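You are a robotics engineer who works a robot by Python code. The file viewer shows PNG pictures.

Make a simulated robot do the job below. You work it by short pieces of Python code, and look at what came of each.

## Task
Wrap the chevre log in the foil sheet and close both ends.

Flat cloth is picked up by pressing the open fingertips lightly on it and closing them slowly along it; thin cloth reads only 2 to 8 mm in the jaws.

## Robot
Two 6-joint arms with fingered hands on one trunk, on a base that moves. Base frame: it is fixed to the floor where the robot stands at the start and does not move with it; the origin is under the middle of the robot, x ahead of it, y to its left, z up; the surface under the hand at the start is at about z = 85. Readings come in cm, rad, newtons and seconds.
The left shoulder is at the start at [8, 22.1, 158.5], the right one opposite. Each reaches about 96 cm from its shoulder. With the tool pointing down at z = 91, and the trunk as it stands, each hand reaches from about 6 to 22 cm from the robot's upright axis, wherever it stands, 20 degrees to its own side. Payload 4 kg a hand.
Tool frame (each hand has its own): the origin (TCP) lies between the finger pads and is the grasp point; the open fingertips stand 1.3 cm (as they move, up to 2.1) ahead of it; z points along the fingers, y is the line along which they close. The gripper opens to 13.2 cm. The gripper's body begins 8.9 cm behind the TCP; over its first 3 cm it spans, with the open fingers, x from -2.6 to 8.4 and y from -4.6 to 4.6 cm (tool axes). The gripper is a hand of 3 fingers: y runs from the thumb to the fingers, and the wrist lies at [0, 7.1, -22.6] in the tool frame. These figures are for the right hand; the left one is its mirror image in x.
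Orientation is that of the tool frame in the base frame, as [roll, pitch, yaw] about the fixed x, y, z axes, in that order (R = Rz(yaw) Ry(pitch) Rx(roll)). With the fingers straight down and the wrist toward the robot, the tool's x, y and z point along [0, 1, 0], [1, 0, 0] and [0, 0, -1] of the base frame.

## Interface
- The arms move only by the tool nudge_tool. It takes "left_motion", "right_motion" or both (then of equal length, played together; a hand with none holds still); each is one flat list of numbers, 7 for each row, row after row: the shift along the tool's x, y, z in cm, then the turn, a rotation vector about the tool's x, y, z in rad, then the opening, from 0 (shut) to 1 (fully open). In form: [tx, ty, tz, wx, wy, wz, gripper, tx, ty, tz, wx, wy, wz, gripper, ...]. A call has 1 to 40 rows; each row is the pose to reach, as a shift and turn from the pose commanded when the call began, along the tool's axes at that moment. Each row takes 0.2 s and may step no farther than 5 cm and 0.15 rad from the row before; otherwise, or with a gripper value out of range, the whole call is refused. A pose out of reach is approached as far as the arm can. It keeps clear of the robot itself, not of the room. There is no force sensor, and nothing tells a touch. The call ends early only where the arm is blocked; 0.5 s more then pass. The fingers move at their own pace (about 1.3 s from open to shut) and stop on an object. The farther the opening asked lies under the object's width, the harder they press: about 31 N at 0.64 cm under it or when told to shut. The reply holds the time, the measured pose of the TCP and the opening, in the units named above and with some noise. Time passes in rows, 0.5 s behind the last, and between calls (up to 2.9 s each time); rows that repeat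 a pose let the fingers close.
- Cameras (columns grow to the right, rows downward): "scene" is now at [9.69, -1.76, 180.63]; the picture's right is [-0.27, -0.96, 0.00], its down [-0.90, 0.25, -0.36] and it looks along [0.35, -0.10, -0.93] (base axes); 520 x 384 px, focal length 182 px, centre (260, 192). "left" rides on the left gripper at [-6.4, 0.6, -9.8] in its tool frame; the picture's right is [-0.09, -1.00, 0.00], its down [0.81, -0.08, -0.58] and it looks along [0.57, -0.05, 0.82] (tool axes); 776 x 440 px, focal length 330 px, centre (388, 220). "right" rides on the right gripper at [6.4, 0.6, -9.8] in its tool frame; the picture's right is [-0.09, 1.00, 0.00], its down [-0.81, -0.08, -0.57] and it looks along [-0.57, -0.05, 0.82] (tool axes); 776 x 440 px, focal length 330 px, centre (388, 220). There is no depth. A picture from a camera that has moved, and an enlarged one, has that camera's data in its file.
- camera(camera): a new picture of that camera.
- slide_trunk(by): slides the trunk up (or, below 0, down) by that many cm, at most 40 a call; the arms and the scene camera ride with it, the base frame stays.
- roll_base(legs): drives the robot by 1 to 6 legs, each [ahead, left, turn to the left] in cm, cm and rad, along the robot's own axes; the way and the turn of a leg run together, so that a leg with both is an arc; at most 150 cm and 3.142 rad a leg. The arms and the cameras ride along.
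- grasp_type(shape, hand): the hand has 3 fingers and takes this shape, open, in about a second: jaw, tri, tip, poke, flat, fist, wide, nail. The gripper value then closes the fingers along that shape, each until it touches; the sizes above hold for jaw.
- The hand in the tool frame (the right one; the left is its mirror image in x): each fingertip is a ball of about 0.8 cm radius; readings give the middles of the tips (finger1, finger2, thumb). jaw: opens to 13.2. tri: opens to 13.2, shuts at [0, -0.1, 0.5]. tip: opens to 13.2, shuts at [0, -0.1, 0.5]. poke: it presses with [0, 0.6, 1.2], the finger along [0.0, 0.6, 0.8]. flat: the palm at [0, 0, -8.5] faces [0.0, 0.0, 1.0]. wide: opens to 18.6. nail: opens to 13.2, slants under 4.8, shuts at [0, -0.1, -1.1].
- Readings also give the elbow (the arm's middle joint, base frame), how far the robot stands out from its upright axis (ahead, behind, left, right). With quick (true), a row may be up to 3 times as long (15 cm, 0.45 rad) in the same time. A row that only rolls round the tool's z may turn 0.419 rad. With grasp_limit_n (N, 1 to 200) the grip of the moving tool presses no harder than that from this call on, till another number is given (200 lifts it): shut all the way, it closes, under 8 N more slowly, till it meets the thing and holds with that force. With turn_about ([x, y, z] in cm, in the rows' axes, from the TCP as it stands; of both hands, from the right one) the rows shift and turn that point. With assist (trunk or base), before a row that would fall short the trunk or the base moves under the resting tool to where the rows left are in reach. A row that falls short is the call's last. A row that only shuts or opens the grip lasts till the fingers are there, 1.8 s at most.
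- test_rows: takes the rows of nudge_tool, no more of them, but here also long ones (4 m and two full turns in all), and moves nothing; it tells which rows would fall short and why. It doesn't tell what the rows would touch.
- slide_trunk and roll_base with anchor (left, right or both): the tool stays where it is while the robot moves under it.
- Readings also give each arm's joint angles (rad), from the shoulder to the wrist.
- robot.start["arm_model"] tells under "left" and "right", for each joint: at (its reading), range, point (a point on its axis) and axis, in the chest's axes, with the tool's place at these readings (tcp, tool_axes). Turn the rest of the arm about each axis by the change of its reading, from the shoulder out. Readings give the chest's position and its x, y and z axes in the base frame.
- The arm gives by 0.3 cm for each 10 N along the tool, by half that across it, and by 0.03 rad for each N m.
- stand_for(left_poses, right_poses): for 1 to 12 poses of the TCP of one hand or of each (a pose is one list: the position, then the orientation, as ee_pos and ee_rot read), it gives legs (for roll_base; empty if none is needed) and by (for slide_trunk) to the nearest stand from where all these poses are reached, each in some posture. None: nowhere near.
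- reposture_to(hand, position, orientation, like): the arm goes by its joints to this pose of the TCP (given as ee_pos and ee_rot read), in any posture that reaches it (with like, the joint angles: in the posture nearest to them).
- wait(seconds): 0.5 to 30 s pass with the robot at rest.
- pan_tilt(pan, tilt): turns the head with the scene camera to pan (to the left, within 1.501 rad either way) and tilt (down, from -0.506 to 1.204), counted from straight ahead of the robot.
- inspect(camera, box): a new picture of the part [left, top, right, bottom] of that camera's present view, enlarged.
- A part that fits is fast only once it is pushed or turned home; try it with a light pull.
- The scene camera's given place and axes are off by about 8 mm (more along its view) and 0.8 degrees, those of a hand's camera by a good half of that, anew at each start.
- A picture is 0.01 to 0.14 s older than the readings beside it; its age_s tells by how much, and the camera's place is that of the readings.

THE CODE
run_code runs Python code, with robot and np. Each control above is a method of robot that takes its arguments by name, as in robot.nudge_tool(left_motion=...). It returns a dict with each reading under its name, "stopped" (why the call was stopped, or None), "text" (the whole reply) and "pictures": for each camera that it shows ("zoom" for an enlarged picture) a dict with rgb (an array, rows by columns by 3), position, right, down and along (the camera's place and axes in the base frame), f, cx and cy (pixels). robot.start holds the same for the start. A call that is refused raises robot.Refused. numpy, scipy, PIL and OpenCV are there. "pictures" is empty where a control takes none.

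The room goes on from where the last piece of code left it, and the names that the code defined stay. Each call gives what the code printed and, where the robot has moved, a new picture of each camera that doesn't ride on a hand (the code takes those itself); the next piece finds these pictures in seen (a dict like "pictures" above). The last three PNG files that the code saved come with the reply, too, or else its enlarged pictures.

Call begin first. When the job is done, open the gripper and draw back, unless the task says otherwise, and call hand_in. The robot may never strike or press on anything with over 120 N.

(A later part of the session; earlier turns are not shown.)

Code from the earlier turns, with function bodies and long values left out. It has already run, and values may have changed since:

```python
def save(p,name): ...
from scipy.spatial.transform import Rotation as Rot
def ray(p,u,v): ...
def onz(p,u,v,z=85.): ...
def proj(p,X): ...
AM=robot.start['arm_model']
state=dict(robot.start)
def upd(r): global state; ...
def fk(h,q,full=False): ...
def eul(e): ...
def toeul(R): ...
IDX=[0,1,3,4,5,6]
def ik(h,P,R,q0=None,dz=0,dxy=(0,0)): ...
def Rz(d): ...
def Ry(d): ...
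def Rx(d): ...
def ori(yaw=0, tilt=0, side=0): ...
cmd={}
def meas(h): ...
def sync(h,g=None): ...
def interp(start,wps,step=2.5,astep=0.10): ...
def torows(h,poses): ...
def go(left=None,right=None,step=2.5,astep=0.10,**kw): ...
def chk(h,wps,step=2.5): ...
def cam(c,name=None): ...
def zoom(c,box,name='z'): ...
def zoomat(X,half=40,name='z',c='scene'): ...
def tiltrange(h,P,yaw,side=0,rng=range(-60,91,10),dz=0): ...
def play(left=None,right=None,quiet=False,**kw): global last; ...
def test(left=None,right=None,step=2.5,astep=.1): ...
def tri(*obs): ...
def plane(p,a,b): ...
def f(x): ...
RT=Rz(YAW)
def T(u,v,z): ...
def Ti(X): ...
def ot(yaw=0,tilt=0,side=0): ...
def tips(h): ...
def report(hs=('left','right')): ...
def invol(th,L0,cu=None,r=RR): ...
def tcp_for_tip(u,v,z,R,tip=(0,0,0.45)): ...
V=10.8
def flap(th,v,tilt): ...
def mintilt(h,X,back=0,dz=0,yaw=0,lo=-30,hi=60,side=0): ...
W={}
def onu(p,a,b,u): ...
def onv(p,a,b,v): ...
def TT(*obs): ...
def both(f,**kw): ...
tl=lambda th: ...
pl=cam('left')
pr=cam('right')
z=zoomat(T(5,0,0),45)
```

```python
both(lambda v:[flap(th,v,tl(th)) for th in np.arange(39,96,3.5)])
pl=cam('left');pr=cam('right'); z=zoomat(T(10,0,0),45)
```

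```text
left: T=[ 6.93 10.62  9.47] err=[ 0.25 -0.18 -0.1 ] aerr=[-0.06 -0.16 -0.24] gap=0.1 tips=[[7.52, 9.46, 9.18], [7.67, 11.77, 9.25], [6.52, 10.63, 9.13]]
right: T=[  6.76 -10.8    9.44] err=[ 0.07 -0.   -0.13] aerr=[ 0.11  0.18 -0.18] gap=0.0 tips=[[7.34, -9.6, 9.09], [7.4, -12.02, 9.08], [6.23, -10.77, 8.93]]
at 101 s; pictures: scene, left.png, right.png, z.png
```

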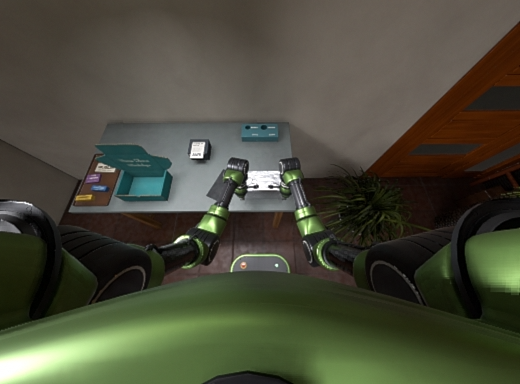

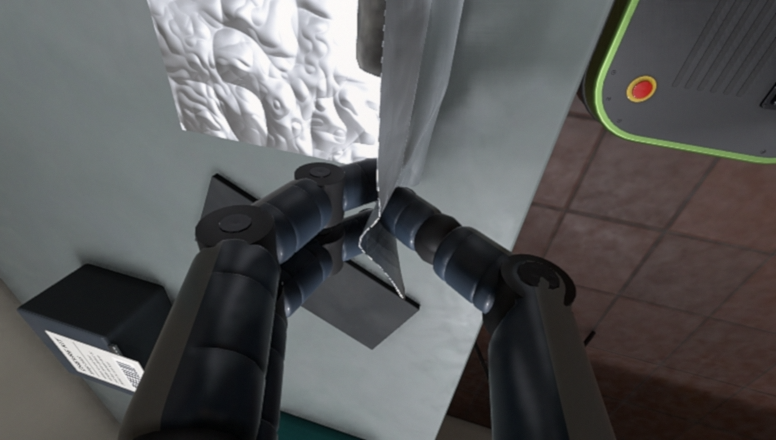

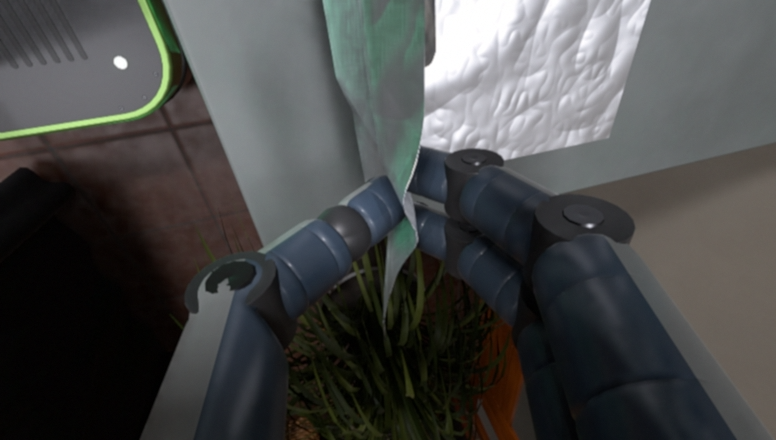

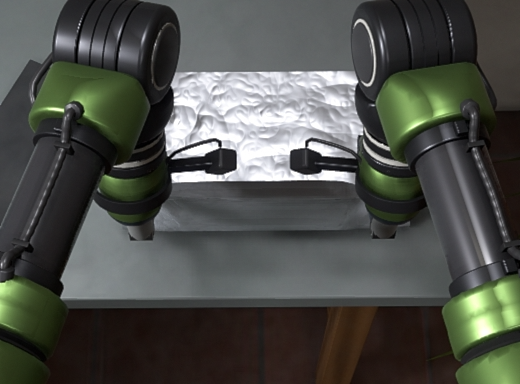

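```python
print('far corners',Ti(onz(pl,183,130)),Ti(onz(pr,610,138)))
print('log far side',Ti(onz(pl,357,40,87.6)),Ti(onz(pr,435,40,87.6)))
tl2=lambda th: float(np.interp(th,[95,130,175],[15,14,6]))
f=lambda v:[flap(th,v,tl2(th)) for th in np.arange(99,151,4)]
if test(f(V),f(-V)):
    both(f)
    pl=cam('left');pr=cam('right'); z=zoomat(T(10,0,0),45)
```

```text
far corners [24.7  14.02  0.  ] [ 26.18 -15.1    0.  ]
log far side [10.6   6.35  2.6 ] [11.18 -6.49  2.6 ]
left: T=[10.8  10.68  7.21] err=[-0.03 -0.12 -0.06] aerr=[-0.17 -0.11 -0.29] gap=0.1 tips=[[11.37, 9.52, 6.88], [11.52, 11.83, 6.94], [10.36, 10.69, 6.9]]
right: T=[ 10.86 -10.85   7.34] err=[ 0.02 -0.05  0.07] aerr=[ 0.17  0.17 -0.12] gap=0.0 tips=[[11.4, -9.65, 6.95], [11.47, -12.07, 6.93], [10.28, -10.82, 6.86]]
at 105 s; pictures: scene, left.png, right.png, z.png
```

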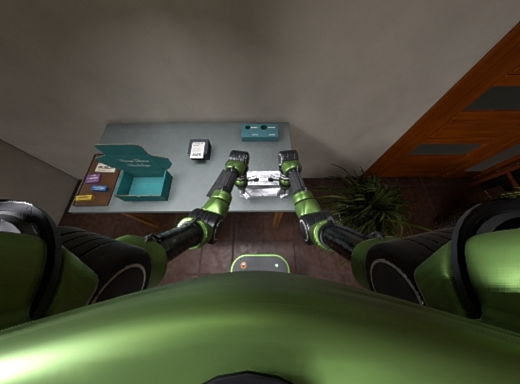

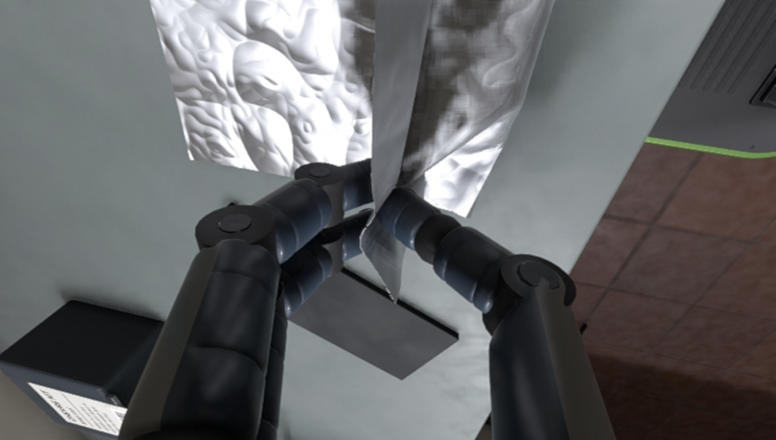

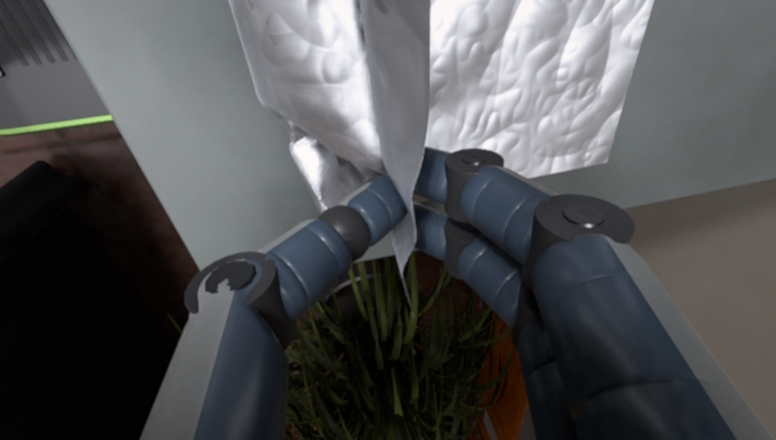

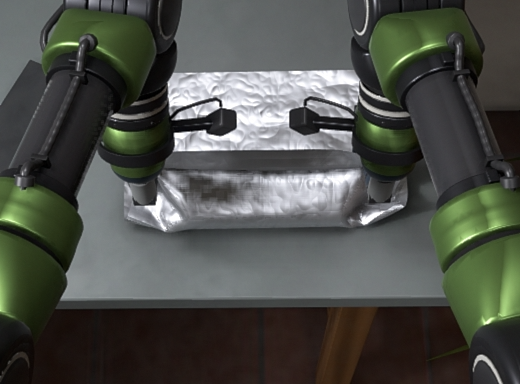

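```python
both(lambda v:[(None,None,0.2,4),(None,None,0.2,2)])
both(lambda v:[(T(10.8,v,10),ot(0,16),0.25),(T(9,v,12.5),ot(0,28),0.25)],step=1)
pl=cam('left');pr=cam('right')
both(lambda v:[(T(0,v*1.8,13),ot(0,35),0.8)])
z=zoomat(T(12,0,0),35)
```

```text
left: T=[10.84 10.7   7.17] err=[ 0.01 -0.1  -0.1 ] aerr=[-0.17 -0.11 -0.29] gap=2.49 tips=[[13.05, 9.52, 7.12], [12.96, 11.9, 7.06], [8.7, 10.65, 6.38]]
right: T=[ 10.84 -10.88   7.34] err=[ 0.01 -0.08  0.07] aerr=[ 0.06  0.17 -0.12] gap=2.59 tips=[[13.01, -9.7, 7.09], [12.97, -12.08, 7.14], [8.69, -10.86, 6.52]]
left: T=[ 9.04 10.65 12.29] err=[ 0.04 -0.15 -0.21] aerr=[-0.17  0.12 -0.18] gap=3.18 tips=[[11.39, 9.47, 12.97], [11.51, 11.84, 13.01], [6.99, 10.57, 10.62]]
right: T=[  9.09 -10.75  12.5 ] err=[0.09 0.05 0.  ] aerr=[ 0.11  0.12 -0.01] gap=3.12 tips=[[11.59, -9.58, 13.14], [11.5, -11.94, 13.14], [6.96, -10.76, 10.86]]
left: T=[-0.06 19.28 12.88] err=[-0.06 -0.16 -0.12] aerr=[ 0.    0.13 -0.12] gap=10.65 tips=[[5.29, 18.12, 15.85], [5.26, 20.47, 15.92], [-4.95, 19.39, 9.02]]
right: T=[  0.05 -19.29  12.87] err=[ 0.05  0.15 -0.13] aerr=[ 0.    0.13 -0.18] gap=10.48 tips=[[5.31, -18.06, 15.95], [5.26, -20.44, 16.03], [-4.81, -19.26, 9.0]]
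at 111 s; pictures: scene, left.png, right.png, z.png
```

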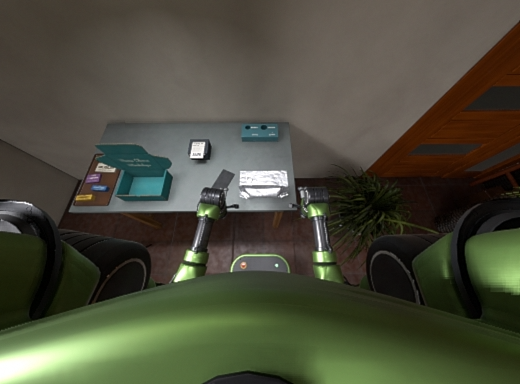

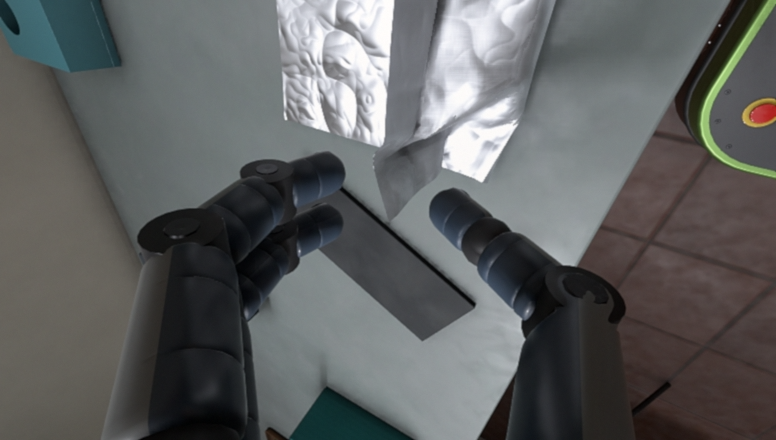

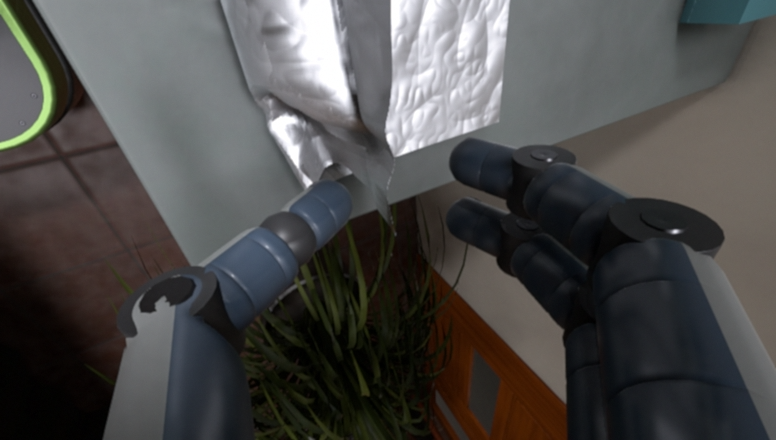

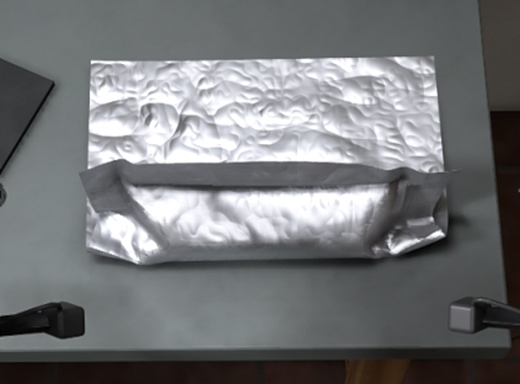

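```python
CAM={'right':dict(p=np.array([6.4,.6,-9.8]),r=np.array([-.09,1,0]),d=np.array([-.81,-.08,-.57]),a=np.array([-.57,-.05,.82])),
     'left':dict(p=np.array([-6.4,.6,-9.8]),r=np.array([-.09,-1,0]),d=np.array([.81,-.08,-.58]),a=np.array([.57,-.05,.82]))}
def handpts(h):
    s=1 if h=='right' else -1
    pts=[[s*x,y,zz] for x in (-2.8,2.8) for y in (-8.4,8.2) for zz in (1.3,-4)]+[[s*x,y,zz] for x in (-2.8,8.6) for y in (-4.6,4.6) for zz in (-8.5,-12)]
    pts+=[[s*x,7.1+y,-22.6+zz] for x in (-5,5) for y in (-5,5) for zz in (-5,5)]
    return np.array(pts)
def viewposes(h,campos,target,pix=(388,120),rolls=range(0,360,15)):
    c=CAM[h]; d=c['a']+c['r']*(pix[0]-388)/330+c['d']*(pix[1]-220)/330; d/=np.linalg.norm(d)
    w=np.array(target)-np.array(campos); w/=np.linalg.norm(w)
    Ra,_=Rot.align_vectors([w],[d]); out=[]
    for ro in rolls:
        R=Rot.from_rotvec(w*np.radians(ro)).as_matrix()@Ra.as_matrix(); P=np.array(campos)-R@c['p']
        q,e=ik(h,P,R)
        if e<0.05:
            pts=np.array([Ti(P+R@p) for p in handpts(h)])
            over=pts[(pts[:,0]>-1)&(pts[:,1]>-20)]
            rg=np.array(AM[h]['range'])[IDX]; mm=np.min(np.minimum(q[IDX]-rg[:,0],rg[:,1]-q[IDX]))
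            out.append((ro,P,R,q,over[:,2].min() if len(over) else 99,mm,np.degrees(np.linalg.norm(Rot.from_matrix(R@cmd[h][1].T).as_rotvec()))))
    return out
for h,cp,tg in [('right',T(7,-34,8),T(9,-10,2.5)),('left',T(7,32,14),T(9,10,2.5))]:
    for o in viewposes(h,cp,tg): print(h,o[0],Ti(o[1]),RT.T@o[2][:,2],RT.T@o[2][:,1],o[3],np.round(o[4:],2))
```

```text
right 75 [  6.42 -22.29   8.05] [ 0.24  0.85 -0.47] [-0.81 -0.09 -0.57] [ 0.63  0.22  0.    0.71  1.67 -1.45  1.67] [ 14.14   0.55 175.5 ]
right 90 [  7.16 -22.29   8.35] [ 0.16  0.85 -0.5 ] [-0.94 -0.03 -0.35] [ 0.59  0.18  0.    0.87 -1.6   1.29 -1.14] [ 12.86   0.71 174.35]
right 105 [  7.95 -22.33   8.46] [ 0.08  0.85 -0.52] [-0.99  0.03 -0.1 ] [ 0.56  0.19  0.    0.93 -1.77  1.19 -0.81] [  9.32   0.82 164.25]
right 120 [  8.74 -22.42   8.36] [ 0.    0.86 -0.51] [-0.98  0.09  0.15] [ 0.52  0.23  0.    0.92 -1.96  1.13 -0.49] [ 11.32   0.87 154.3 ]
left 45 [10.96 22.21  8.92] [-0.23 -0.86 -0.46] [-0.12 -0.45  0.89] [ 0.28  0.55  0.    0.58  0.34 -1.36 -2.22] [  0.86   0.54 107.57]
left 60 [10.85 21.84  9.62] [-0.22 -0.82 -0.53] [-0.37 -0.43  0.82] [ 0.27  0.39  0.    0.9   0.37 -1.34 -2.36] [  1.45   0.64 116.7 ]
left 75 [10.54 21.47 10.26] [-0.19 -0.78 -0.6 ] [-0.6  -0.39  0.7 ] [ 0.27  0.28  0.    1.11  0.43 -1.26 -2.53] [  2.5    0.47 126.54]
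left 90 [10.05 21.15 10.8 ] [-0.13 -0.75 -0.65] [-0.78 -0.32  0.53] [ 0.27  0.18  0.    1.26  0.52 -1.17 -2.74] [  3.96   0.26 136.93]
left 105 [ 9.41 20.88 11.2 ] [-0.07 -0.72 -0.69] [-0.92 -0.23  0.33] [ 0.29  0.09  0.    1.37  0.66 -1.07 -3.  ] [  5.73   0.   147.71]
left 135 [ 7.88 20.59 11.49] [ 0.09 -0.69 -0.71] [-0.99  0.   -0.13] [ 0.35 -0.03  0.    1.44 -2.04  0.99 -0.56] [  7.58   0.82 169.97]
left 150 [ 7.09 20.58 11.36] [ 0.17 -0.7  -0.7 ] [-0.93  0.13 -0.35] [ 0.4  -0.06  0.    1.4   1.33 -1.06  2.2 ] [  5.84   0.8  178.74]
left 165 [ 6.35 20.67 11.06] [ 0.24 -0.71 -0.67] [-0.8   0.24 -0.55] [ 0.45 -0.06  0.    1.33  1.51 -1.2   1.85] [  4.28   0.81 167.47]
left 180 [ 5.73 20.86 10.6 ] [ 0.3  -0.73 -0.62] [-0.62  0.34 -0.71] [ 0.49 -0.02  0.    1.2   1.63 -1.39  1.53] [  3.03   0.62 156.28]
left 195 [ 5.25 21.12 10.01] [ 0.35 -0.75 -0.56] [-0.4   0.42 -0.82] [ 0.53  0.05  0.    1.03  1.67 -1.59  1.23] [  2.16   0.41 145.29]
left 210 [ 4.95 21.44  9.34] [ 0.38 -0.79 -0.49] [-0.15  0.47 -0.87] [ 0.55  0.16  0.    0.79  1.64 -1.8   0.91] [  1.39   0.21 134.58]
left 225 [ 4.85 21.8   8.63] [ 0.39 -0.82 -0.42] [ 0.11  0.49 -0.86] [ 0.56  0.44  0.    0.21  1.46 -1.96  0.38] [  0.21   0.05 124.3 ]
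at 111 s; pictures: none, as the robot has not moved
```

```python
def tp(u,v,z,tilt=15,g=None,yaw=0,side=0,tip=(0,0,0.3)):
    R=ot(yaw,tilt,side); return (T(u,v,z)-R@np.array(tip),R,g)
w1=[tp(3,-3,12,28,0),tp(7.5,0,8.3,16,0)]
w2=[tp(10,0,7.8,14),tp(11.8,0,6.6,12),tp(12.7,0,5.2,10)]
chk('right',w1+w2)
if test(right=w1+w2):
    go(right=w1); go(right=[(None,None,0,3)],quiet=True); go(right=w2,step=0.5)
    pr=cam('right'); z=zoomat(T(12,0,0),35)
```

```text
right worst 0.0 margin 0.12 q [-0.38  0.58  0.    0.64  0.19 -1.71  0.36]
right: T=[ 7.47 -0.01  8.6 ] err=[ 0.06 -0.01  0.01] aerr=[-0.17 -0.08 -0.47] gap=0.0 tips=[[8.18, 1.16, 8.25], [8.13, -1.23, 8.27], [6.95, 0.06, 8.01]]
right: T=[12.68 -0.02  5.44] err=[ 0.03 -0.02 -0.06] aerr=[-0.17 -0.06 -0.24] gap=0.0 tips=[[13.12, 1.22, 5.16], [13.16, -1.24, 5.13], [12.27, -0.05, 5.11]]
at 118 s; pictures: scene, right.png, z.png
```

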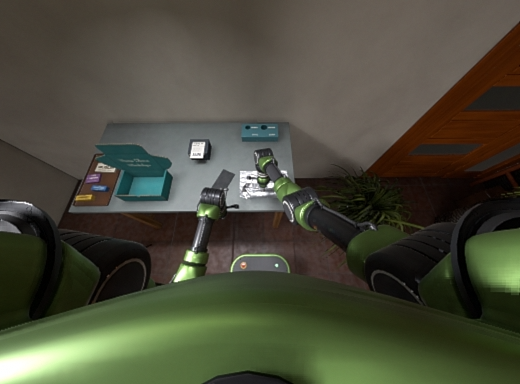

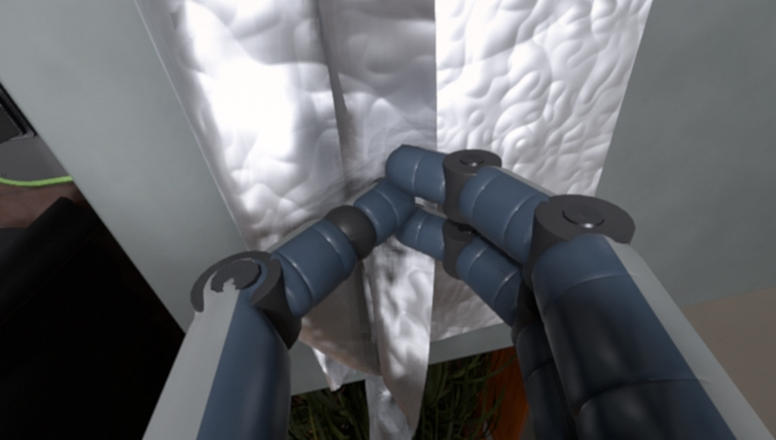

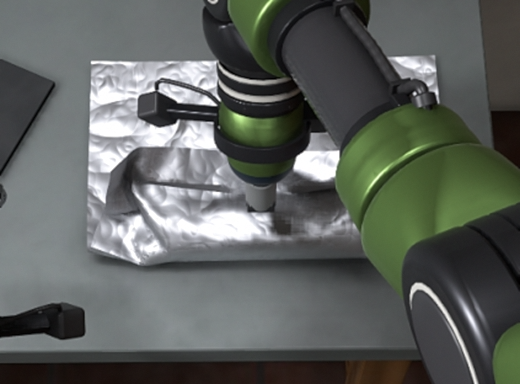

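```python
go(right=[tp(12,0,8.5,15,0),tp(9,0,10,20,0.62)],step=1.5)
go(right=[(None,None,None,3)],quiet=True)
pr=cam('right')
go(right=[tp(3,-20,13,35,0.62)])
z=zoomat(T(12,0,0),35)
```

```text
right: T=[ 9.08 -0.01 10.11] err=[ 0.18 -0.01 -0.17] aerr=[-0.17  0.2  -0.41] gap=7.85 tips=[[13.65, 1.16, 11.15], [13.7, -1.22, 11.1], [4.75, 0.09, 8.14]]
right: T=[  2.88 -20.07  13.12] err=[ 0.05 -0.07 -0.13] aerr=[-0.11  0.13 -0.24] gap=8.15 tips=[[7.11, -18.86, 15.44], [7.03, -21.31, 15.4], [-0.87, -20.13, 9.99]]
at 123 s; pictures: scene, right.png, z.png
```

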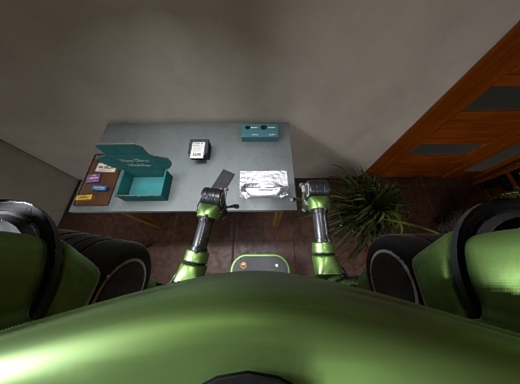

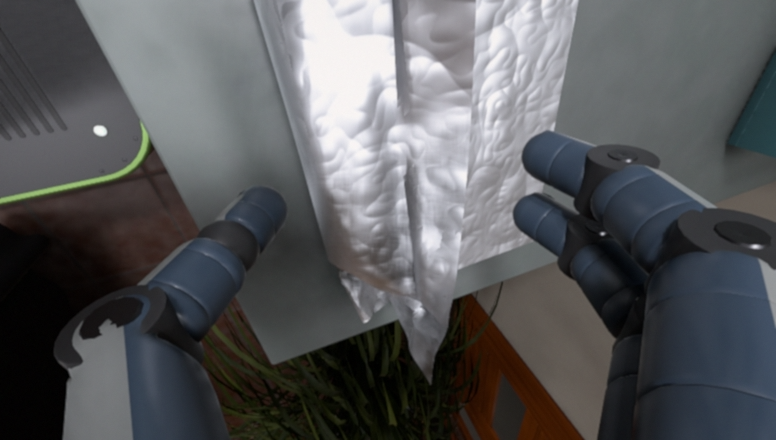

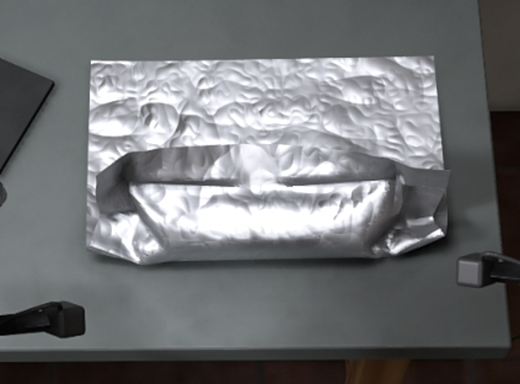

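```python
def fing(u,v,z,tilt=10,g=0.6,yaw=0,side=0):
    # pose that puts the middle of the two fingertips at (u,v,z)
    return tp(u,v,z,tilt,g,yaw,side,tip=(0,g*13.2/2+0.8,0.5))
V=10.6
f=lambda v:[fing(6,v*1.3,14,25),fing(7.3,v,10.5,18),fing(7.3,v,8.0,12)]
f2=lambda v:[fing(12,v,7.3,10),fing(13.8,v,5,8),fing(13.6,v,3.0,6)]
chk('left',f(V)+f2(V));chk('right',f(-V)+f2(-V))
if test(f(V)+f2(V),f(-V)+f2(-V)):
    both(f,step=2); pl=cam('left');pr=cam('right'); z=zoomat(T(12,0,0),35)
```

```text
left worst 0.0 margin 0.02 q [-0.27  0.42  0.    0.82  0.16 -1.82  0.27]
right worst 0.0 margin 0.01 q [-0.2   0.39  0.    0.87  0.11 -1.84  0.19]
left: T=[ 2.52 10.61  7.42] err=[-0.02  0.01 -0.08] aerr=[-0.06  0.05 -0.01] gap=7.88 tips=[[7.33, 9.4, 7.91], [7.28, 11.81, 7.88], [-2.18, 10.59, 6.08]]
right: T=[  2.59 -10.62   7.54] err=[ 0.05 -0.02  0.04] aerr=[ 0.29  0.22 -0.24] gap=8.01 tips=[[7.33, -9.42, 8.07], [7.31, -11.87, 8.0], [-2.08, -10.67, 6.13]]
at 126 s; pictures: scene, left.png, right.png, z.png
```

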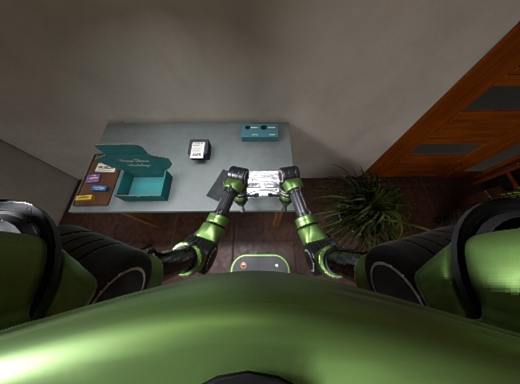

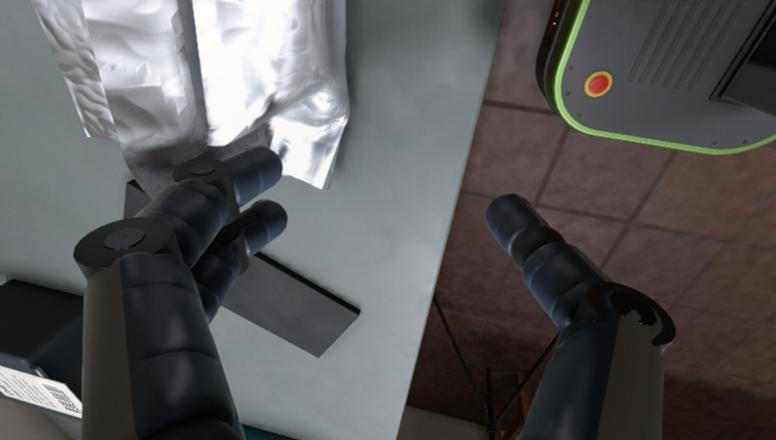

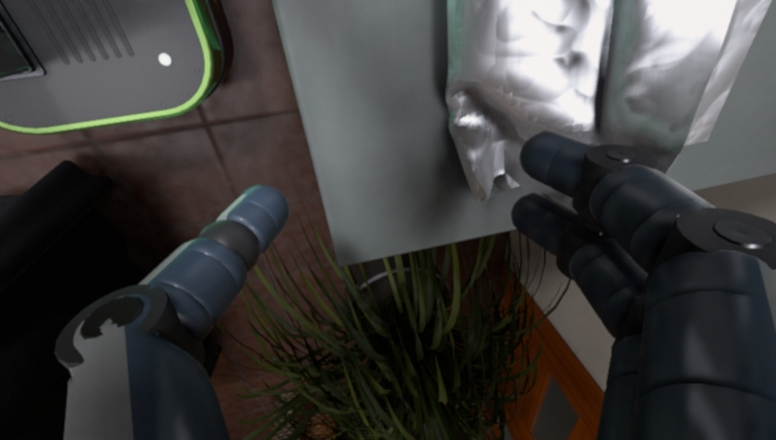

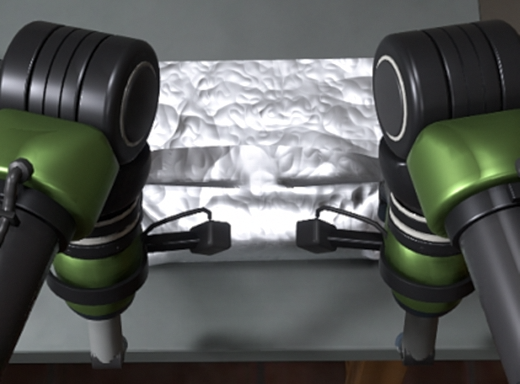

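```python
both(lambda v:[fing(11.5,v,7.0,10),fing(13.3,v,5.2,8)],step=0.5)
pl=cam('left');pr=cam('right'); z=zoomat(T(12,0,0),35)
```

```text
left: T=[ 8.56 10.56  4.9 ] err=[ 0.04 -0.04 -0.13] aerr=[ 0.11  0.06 -0.01] gap=7.87 tips=[[13.29, 9.39, 5.04], [13.34, 11.76, 5.03], [3.78, 10.54, 3.89]]
right: T=[  8.61 -10.67   4.91] err=[ 0.1  -0.07 -0.12] aerr=[ 0.11 -0.06 -0.29] gap=8.0 tips=[[13.37, -9.47, 5.13], [13.35, -11.92, 5.06], [3.86, -10.71, 3.8]]
at 129 s; pictures: scene, left.png, right.png, z.png
```

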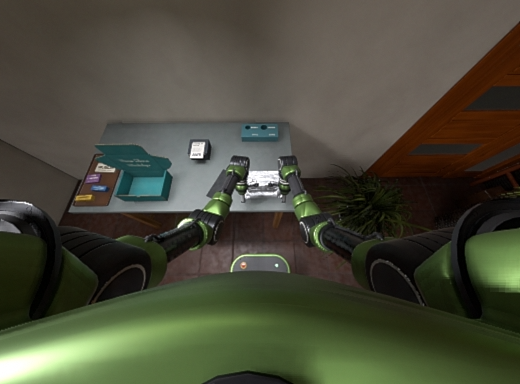

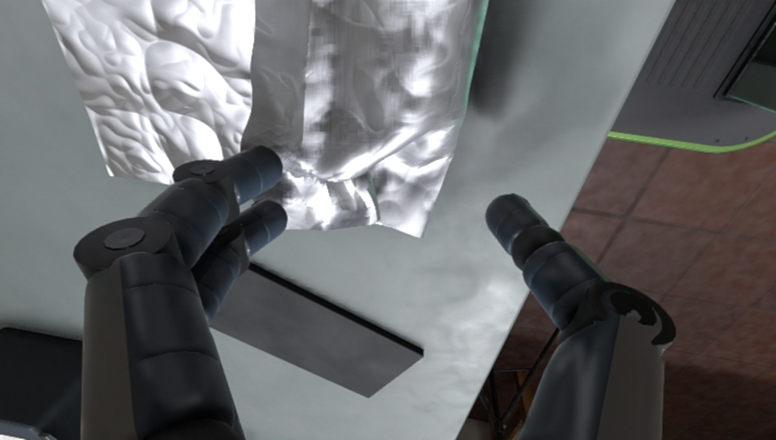

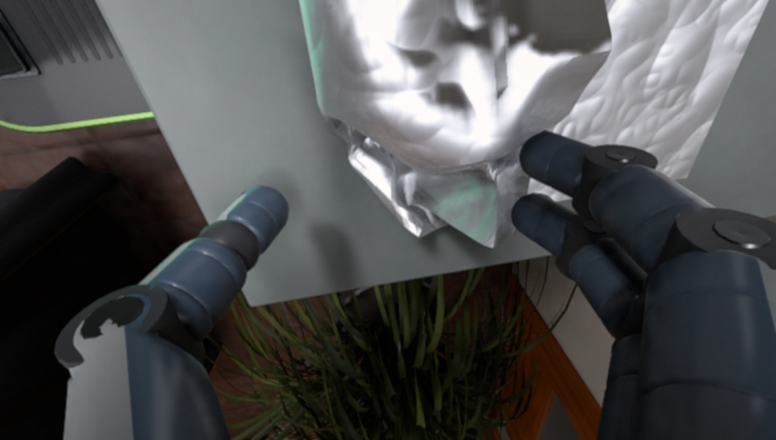

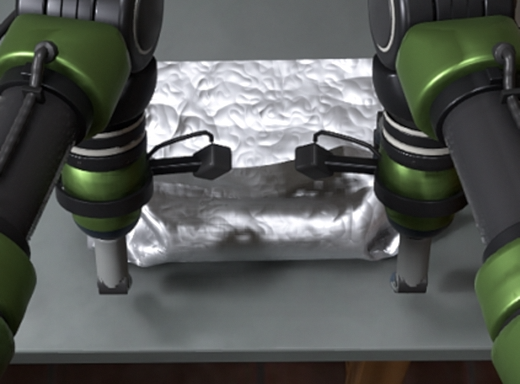

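```python
both(lambda v:[fing(13.2,v,3.0,6)],step=0.5)
pl=cam('left');pr=cam('right')
both(lambda v:[fing(13.8,v,6,8),fing(13,v,11,16),fing(7,v*1.9,15,33)],step=2)
z=zoomat(T(12,0,0),35)
```

```text
left: T=[ 8.52 10.41  2.8 ] err=[ 0.11 -0.19 -0.2 ] aerr=[-0.06 -0.05  0.05] gap=7.87 tips=[[13.25, 9.25, 2.79], [13.3, 11.62, 2.77], [3.71, 10.39, 1.95]]
right: T=[  8.39 -10.53   2.78] err=[-0.02  0.07 -0.22] aerr=[ 0.11  0.01 -0.24] gap=8.0 tips=[[13.16, -9.33, 2.83], [13.13, -11.78, 2.76], [3.6, -10.57, 1.84]]
left: T=[ 2.88 20.   12.78] err=[ 0.15 -0.14 -0.05] aerr=[-0.17  0.31 -0.24] gap=7.88 tips=[[7.24, 18.83, 14.99], [7.17, 21.19, 14.9], [-1.04, 19.99, 9.86]]
right: T=[  2.8  -20.26  12.75] err=[ 0.07 -0.12 -0.08] aerr=[ 0.11  0.36 -0.06] gap=8.0 tips=[[7.04, -19.05, 14.93], [7.05, -21.5, 14.86], [-1.06, -20.32, 9.77]]
at 133 s; pictures: scene, left.png, right.png, z.png
```

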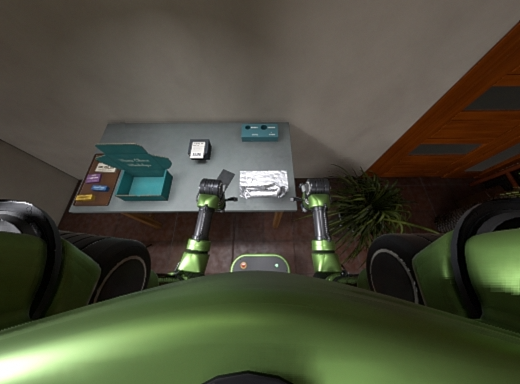

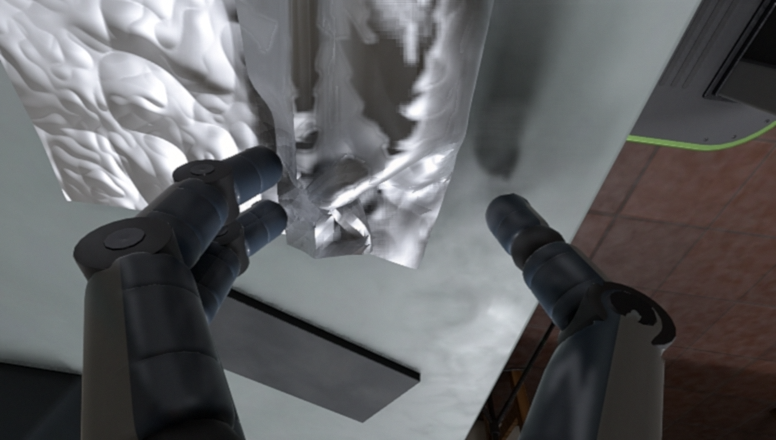

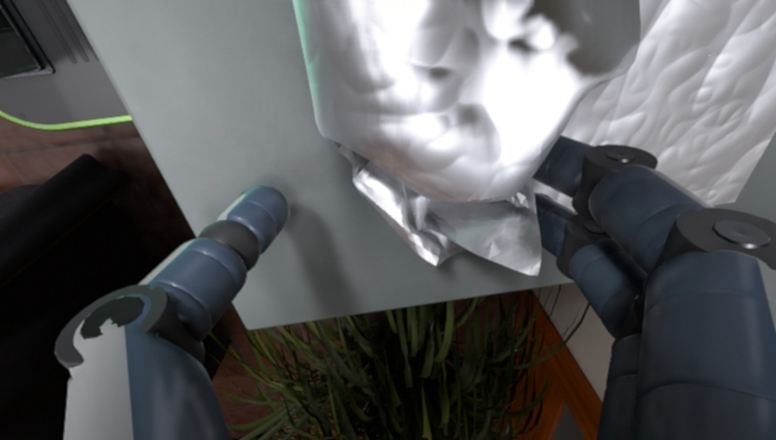

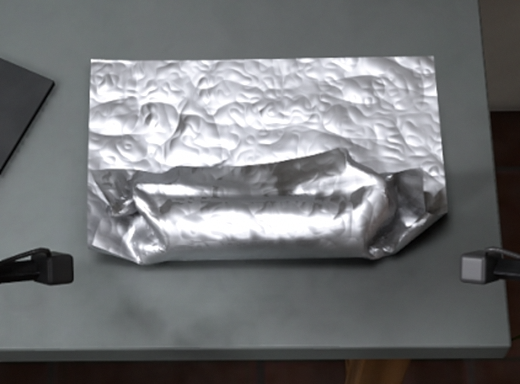

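```python
print(Ti(onz(z,345,150,90)))
def squeeze(h,u,v,g0=0.58,g1=0.3,zt=2.4,tilt=6,lim=6,pic=None,top=8.5):
    ok=go(**{h:[tp(u,v,top,15,g0,tip=(0,0,.5))]},quiet=True)
    ok=ok and go(**{h:[tp(u,v,zt,tilt,g0,tip=(0,0,.5))]},step=0.8,quiet=True)
    ok=ok and go(**{h:[(None,None,g1,5),(None,None,g1,4)]},grasp_limit_n=lim)
    p=cam(h,pic) if pic else None
    ok=ok and go(**{h:[(None,None,g0,4)]},quiet=True)
    ok=ok and go(**{h:[tp(u,v,top,15,g0,tip=(0,0,.5))]},step=1.5,quiet=True)
    return p
go(right=[tp(8.7,-8,11,22,0.58)],quiet=True)
squeeze('right',8.7,-5.3,pic='a')
squeeze('right',8.7,0,pic='b')
go(right=[tp(3,-20,13,33,0.6)],quiet=True)
go(left=[tp(8.7,8,11,22,0.58)],quiet=True)
squeeze('left',8.7,5.3)
go(left=[tp(3,20,13,33,0.6)],quiet=True)
z=zoomat(T(12,0,0),35)
```

```text
[13.34 -6.22  5.  ]
right: T=[ 8.65 -5.13  2.79] err=[ 0.    0.17 -0.11] aerr=[-0.29 -0.22 -0.29] gap=4.67 tips=[[11.97, -3.99, 2.63], [11.97, -6.38, 2.65], [5.57, -5.03, 1.99]]
right: T=[ 8.77 -0.02  2.91] err=[ 0.13 -0.02  0.01] aerr=[-0.23  0.07 -0.24] gap=4.64 tips=[[12.0, 1.14, 2.57], [11.98, -1.15, 2.8], [5.76, 0.02, 2.28]]
left: T=[8.71 5.14 2.91] err=[ 0.06 -0.16  0.01] aerr=[ 0.17 -0.05 -0.01] gap=4.75 tips=[[12.09, 4.01, 2.78], [12.11, 6.39, 2.79], [5.78, 5.15, 2.25]]
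at 173 s; pictures: scene, a.png, b.png, z.png
```

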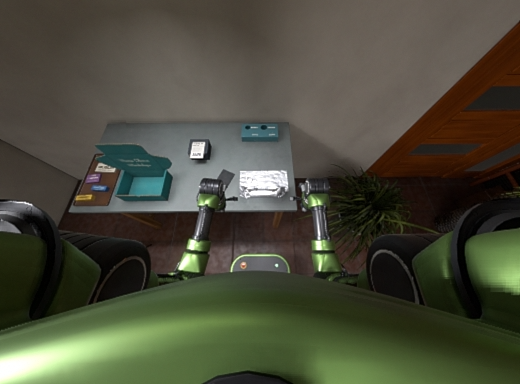

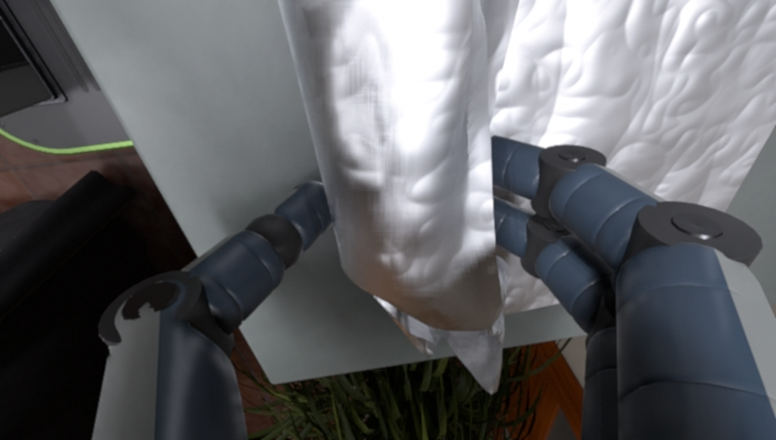

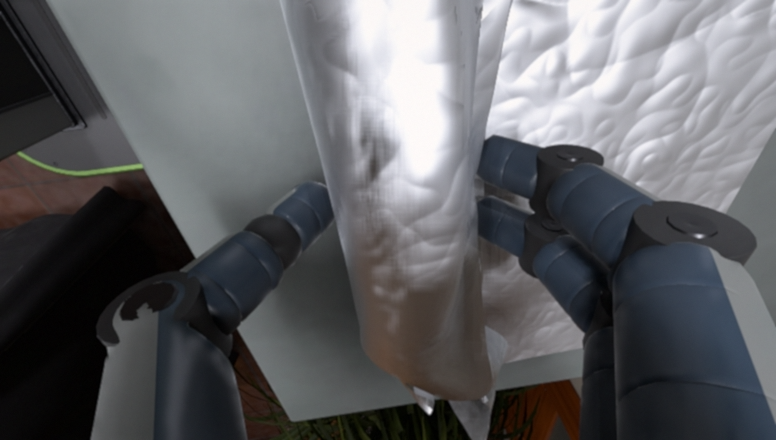

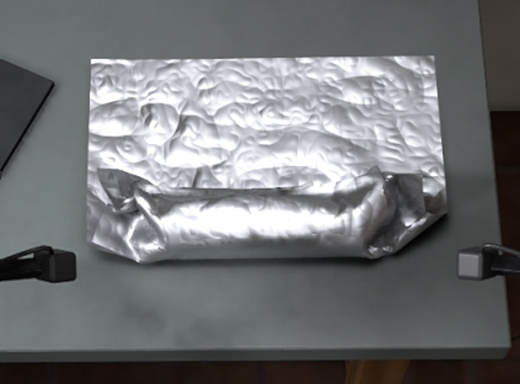

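```python
go(left=[tp(-2,24,15,40,0.6)],right=[tp(-2,-20,15,40,0.6)],quiet=True)
r=upd(robot.roll_base(legs=[[11,0,0]])); upd(robot.wait(seconds=0.5)); print(state['robot x, y, heading'],Ti(state['chest position']))
sync('left');sync('right')
def rollpath(cu,v=0,p0=-35,p1=40,r=2.37,cz=2.4,d=3.0,tilt=14,g=0.5,n=22):
    out=[]
    for ph in np.linspace(p0,p1,n):
        D=np.radians(ph-p0)*(r+0.8)/r
        out.append(fing(cu+r*D+d*np.sin(np.radians(ph)),v,cz+d*np.cos(np.radians(ph)),tilt,g))
    return out,cu+r*D
cu=8.85
w,cu2=rollpath(cu)
pre=[fing(cu-2.5,-3,11,25,0.5),fing(cu-2.4,0,6.5,14,0.5)]
chk('right',pre+w)
if test(right=pre+w):
    go(right=pre); go(right=[w[0]+(4,)],grasp_limit_n=30); print(state['right_fingertips'])
    go(right=w[1:11]); print(state['right_fingertips']); pr=cam('right','a')
    go(right=w[11:]); print(state['right_fingertips']); pr=cam('right','b'); z=zoomat(T(14,0,0),35)
print(cu2)
```

```text
[-2.54, -13.08, 0.056] [-31.22   1.94  73.59]
right worst 0.0 margin 0.15 q [-0.51  0.11  0.    1.3   0.22 -1.81  0.52]
right: T=[ 2.54 -0.05  6.06] err=[ 0.19 -0.05  0.07] aerr=[ 0.    0.27 -0.29] gap=6.57 tips=[[6.7, 1.15, 6.52], [6.66, -1.25, 6.55], [-1.36, -0.01, 4.68]]
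right: T=[3.08 0.07 4.27] err=[ 0.05  0.07 -0.08] aerr=[ 0.    0.27 -0.29] gap=6.57 tips=[[7.24, 1.27, 4.73], [7.19, -1.13, 4.76], [-0.83, 0.11, 2.89]]
[[1.22, 4.14, 0.54], [-1.18, 4.12, 0.5], [0.02, -4.12, 0.41]]
right: T=[ 6.85 -0.05  4.87] err=[ 0.09 -0.05 -0.02] aerr=[ 0.12  0.27 -0.29] gap=6.62 tips=[[11.01, 1.15, 5.33], [10.96, -1.25, 5.36], [2.94, -0.0, 3.49]]
[[1.22, 4.14, 0.54], [-1.18, 4.12, 0.5], [0.02, -4.12, 0.41]]
right: T=[10.82 -0.09  4.24] err=[-0.01 -0.09  0.05] aerr=[ 0.    0.27 -0.29] gap=6.63 tips=[[14.98, 1.11, 4.7], [14.94, -1.29, 4.73], [6.92, -0.05, 2.86]]
[[1.22, 4.14, 0.54], [-1.18, 4.12, 0.5], [0.02, -4.12, 0.41]]
12.999520296616518
at 187 s; pictures: scene, a.png, b.png, z.png
```

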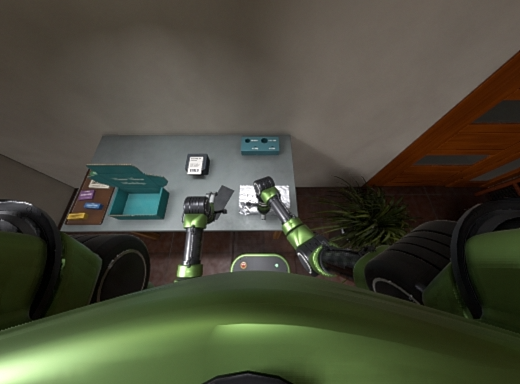

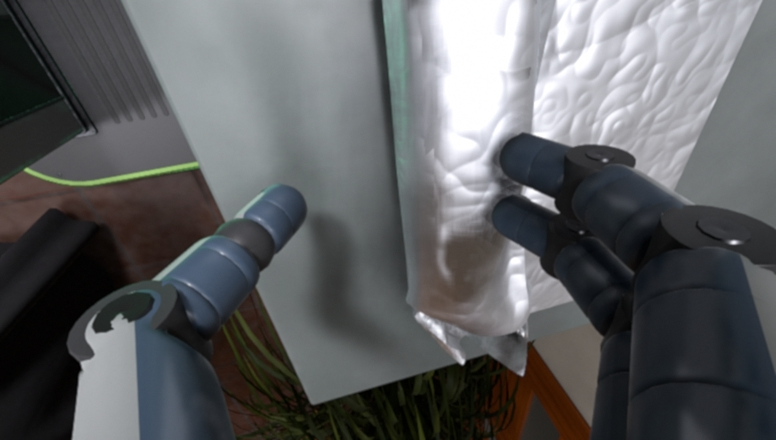

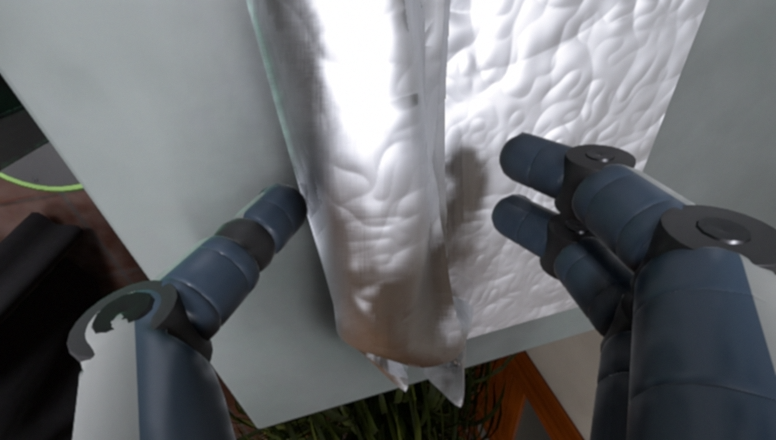

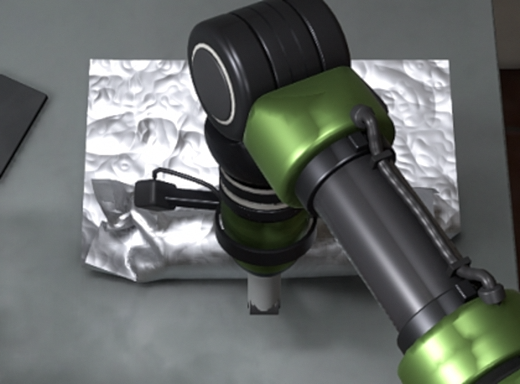

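```python
print(Ti(onz(pr,300,190,87.6)),Ti(onz(pr,445,190,87.6)),Ti(onz(pr,708,0)),Ti(onz(pr,660,130)))
go(right=[fing(14.6,0,6,14,0.55),fing(14,0,11,22,0.55)],quiet=True)
pr=cam('right')
go(right=[tp(3,-20,13,35,0.6)],quiet=True)
z=zoomat(T(14,0,0),35)
```

```text
[7.83 0.57 2.6 ] [13.58 -0.76  2.6 ] [27.19  4.56  0.  ] [27.31 -1.5   0.  ]
at 193 s; pictures: scene, right.png, z.png
```

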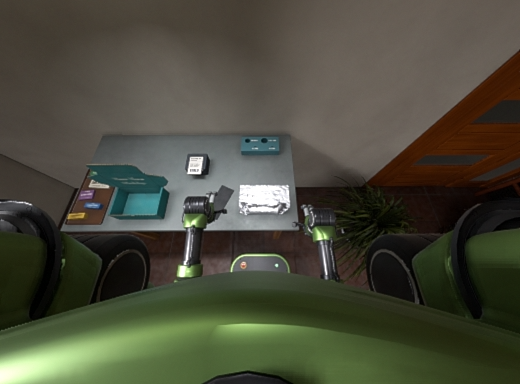

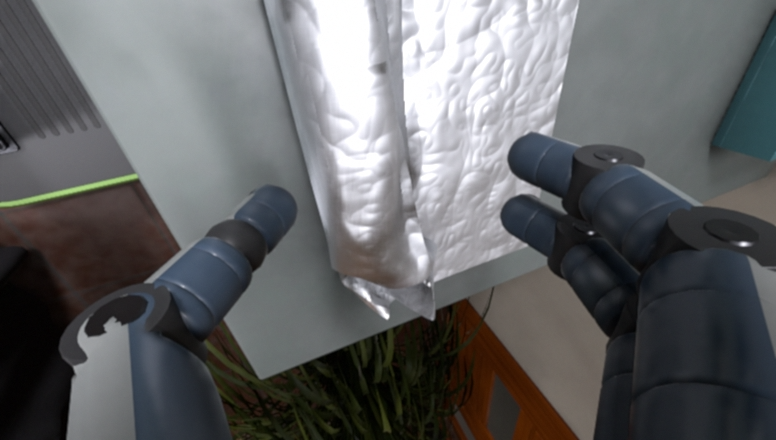

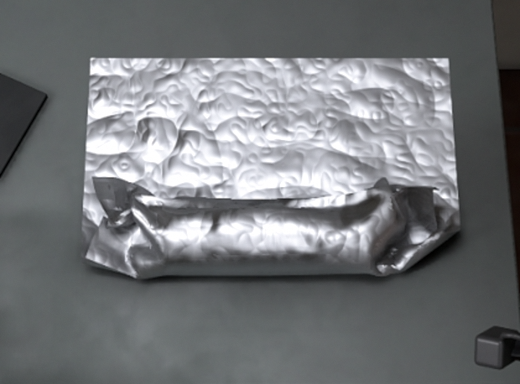

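```python
for uv in [(90,58),(449,58)]: print(Ti(onz(z,*uv)))
print(Ti(onz(z,260,276,87)),Ti(onz(z,260,207,88)))
go(right=[fing(9,-3,11,25,0.5),fing(10.3,0,6.3,14,0.5)],quiet=True)
def probe(h,f,zs,thr=0.25):
    for zz in zs:
        go(**{h:[f(zz)]},quiet=True)
        t=tips(h); print(round(zz,2),'tipz',np.round(t[:,2],2),'tipu',np.round(t[:,0],2),'err',RT.T@(meas(h)[0]-cmd[h][0]),state[h+'_fingertips'][0])
        if t[:2,2].mean()-zz>thr: break
probe('right',lambda zz:fing(10.3,0,zz,14,0.5),np.arange(6,4.6,-0.15),0.3)
pr=cam('right')
```

```text
[25.56 13.64  0.  ]
[ 25.55 -14.73   0.  ]
[7.07 0.37 2.  ] [11.99  0.35  3.  ]
6.0 tipz [6.05 6.06 4.18] tipu [10.29 10.33  2.23] err [-0.01  0.05  0.07] [1.23, 4.09, 0.5]
5.85 tipz [5.9  5.91 4.03] tipu [10.36 10.4   2.3 ] err [0.06 0.05 0.07] [1.23, 4.09, 0.5]
5.7 tipz [5.71 5.72 3.84] tipu [10.36 10.4   2.3 ] err [0.06 0.08 0.03] [1.23, 4.09, 0.5]
5.55 tipz [5.52 5.53 3.65] tipu [10.19 10.23  2.13] err [-0.11  0.01 -0.01] [1.23, 4.09, 0.5]
5.4 tipz [5.34 5.35 3.47] tipu [10.22 10.26  2.16] err [-0.08  0.04 -0.04] [1.23, 4.09, 0.5]
5.25 tipz [5.25 5.26 3.38] tipu [10.2  10.25  2.14] err [-0.09 -0.05  0.02] [1.23, 4.09, 0.5]
5.1 tipz [5.14 5.15 3.27] tipu [10.18 10.23  2.12] err [-0.11  0.13  0.06] [1.23, 4.09, 0.5]
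4.95 tipz [5.14 5.17 3.15] tipu [10.41 10.34  2.2 ] err [-0.05  0.03  0.12] [1.2, 4.26, 0.49]
STOPPED: stopped in row 1 (right hand): the arm was blocked; the commanded pose is now the measured one []
right: T=[6.21 0.03 4.35] err=[0.01 0.03 0.06] aerr=[-0.12 -0.47 -0.18] gap=6.88 tips=[[10.46, 1.22, 4.94], [10.45, -1.23, 5.0], [2.02, 0.03, 2.81]]
4.8 tipz [4.94 5.   2.81] tipu [10.46 10.45  2.02] err [0. 0. 0.] [1.2, 4.26, 0.49]
4.65 tipz [5.1  5.12 3.27] tipu [10.57 10.45  2.45] err [0.21 0.06 0.43] [1.25, 4.15, 0.5]
at 203 s; pictures: scene, right.png
```

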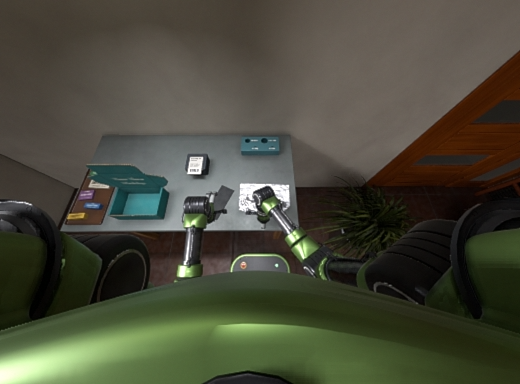

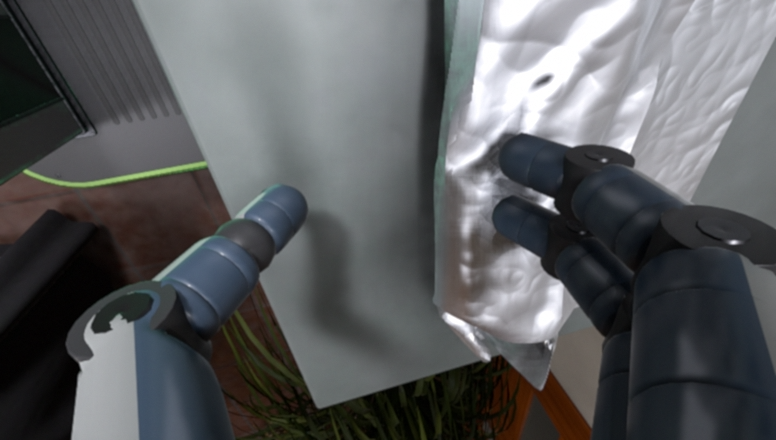

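```python
P,R,g=cmd['right']; go(right=[(P+[0,0,2],R,g)],quiet=True); upd(robot.wait(seconds=0.5)); report(['right'])
def resync(h,n=3):
    Ps=[];Rs=[]
    for i in range(n):
        upd(robot.wait(seconds=0.5)); p,r=meas(h); Ps.append(p);Rs.append(r)
    cmd[h][0]=np.mean(Ps,0); cmd[h][1]=Rot.from_matrix(Rs).mean().as_matrix()
resync('right')
cu=10.3
w,cu2=rollpath(cu,p0=-15,p1=35,cz=2.12,d=2.85,n=16)
go(right=[fing(cu-0.8,0,5.8,14,0.5)],quiet=True)
go(right=[w[0]+(3,)]); 
go(right=w[1:8]); pr=cam('right','a')
go(right=w[8:]); pr=cam('right','b'); z=zoomat(T(14,0,0),35); print(cu2)
```

```text
right: T=[ 6.42 -0.    6.5 ] err=[ 0.22 -0.    0.36] aerr=[ 0.06 -0.13 -0.24] gap=6.59 tips=[[10.57, 1.23, 7.03], [10.45, -1.24, 7.05], [2.46, 0.01, 5.2]]
right: T=[5.4  0.06 4.32] err=[-0.06  0.06 -0.05] aerr=[ 0.   -0.13  0.34] gap=6.59 tips=[[9.54, 1.33, 4.85], [9.45, -1.14, 4.87], [1.44, 0.03, 3.02]]
right: T=[7.83 0.24 4.36] err=[-0.08  0.24 -0.07] aerr=[ 0.   -0.13  0.34] gap=6.55 tips=[[11.97, 1.51, 4.89], [11.87, -0.96, 4.91], [3.86, 0.2, 3.06]]
right: T=[10.43  0.19  4.03] err=[-0.17  0.19  0.08] aerr=[ 0.   -0.24  0.34] gap=6.56 tips=[[14.57, 1.47, 4.57], [14.47, -1.0, 4.59], [6.47, 0.16, 2.73]]
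13.066346864411013
at 213 s; pictures: scene, a.png, b.png, z.png
```

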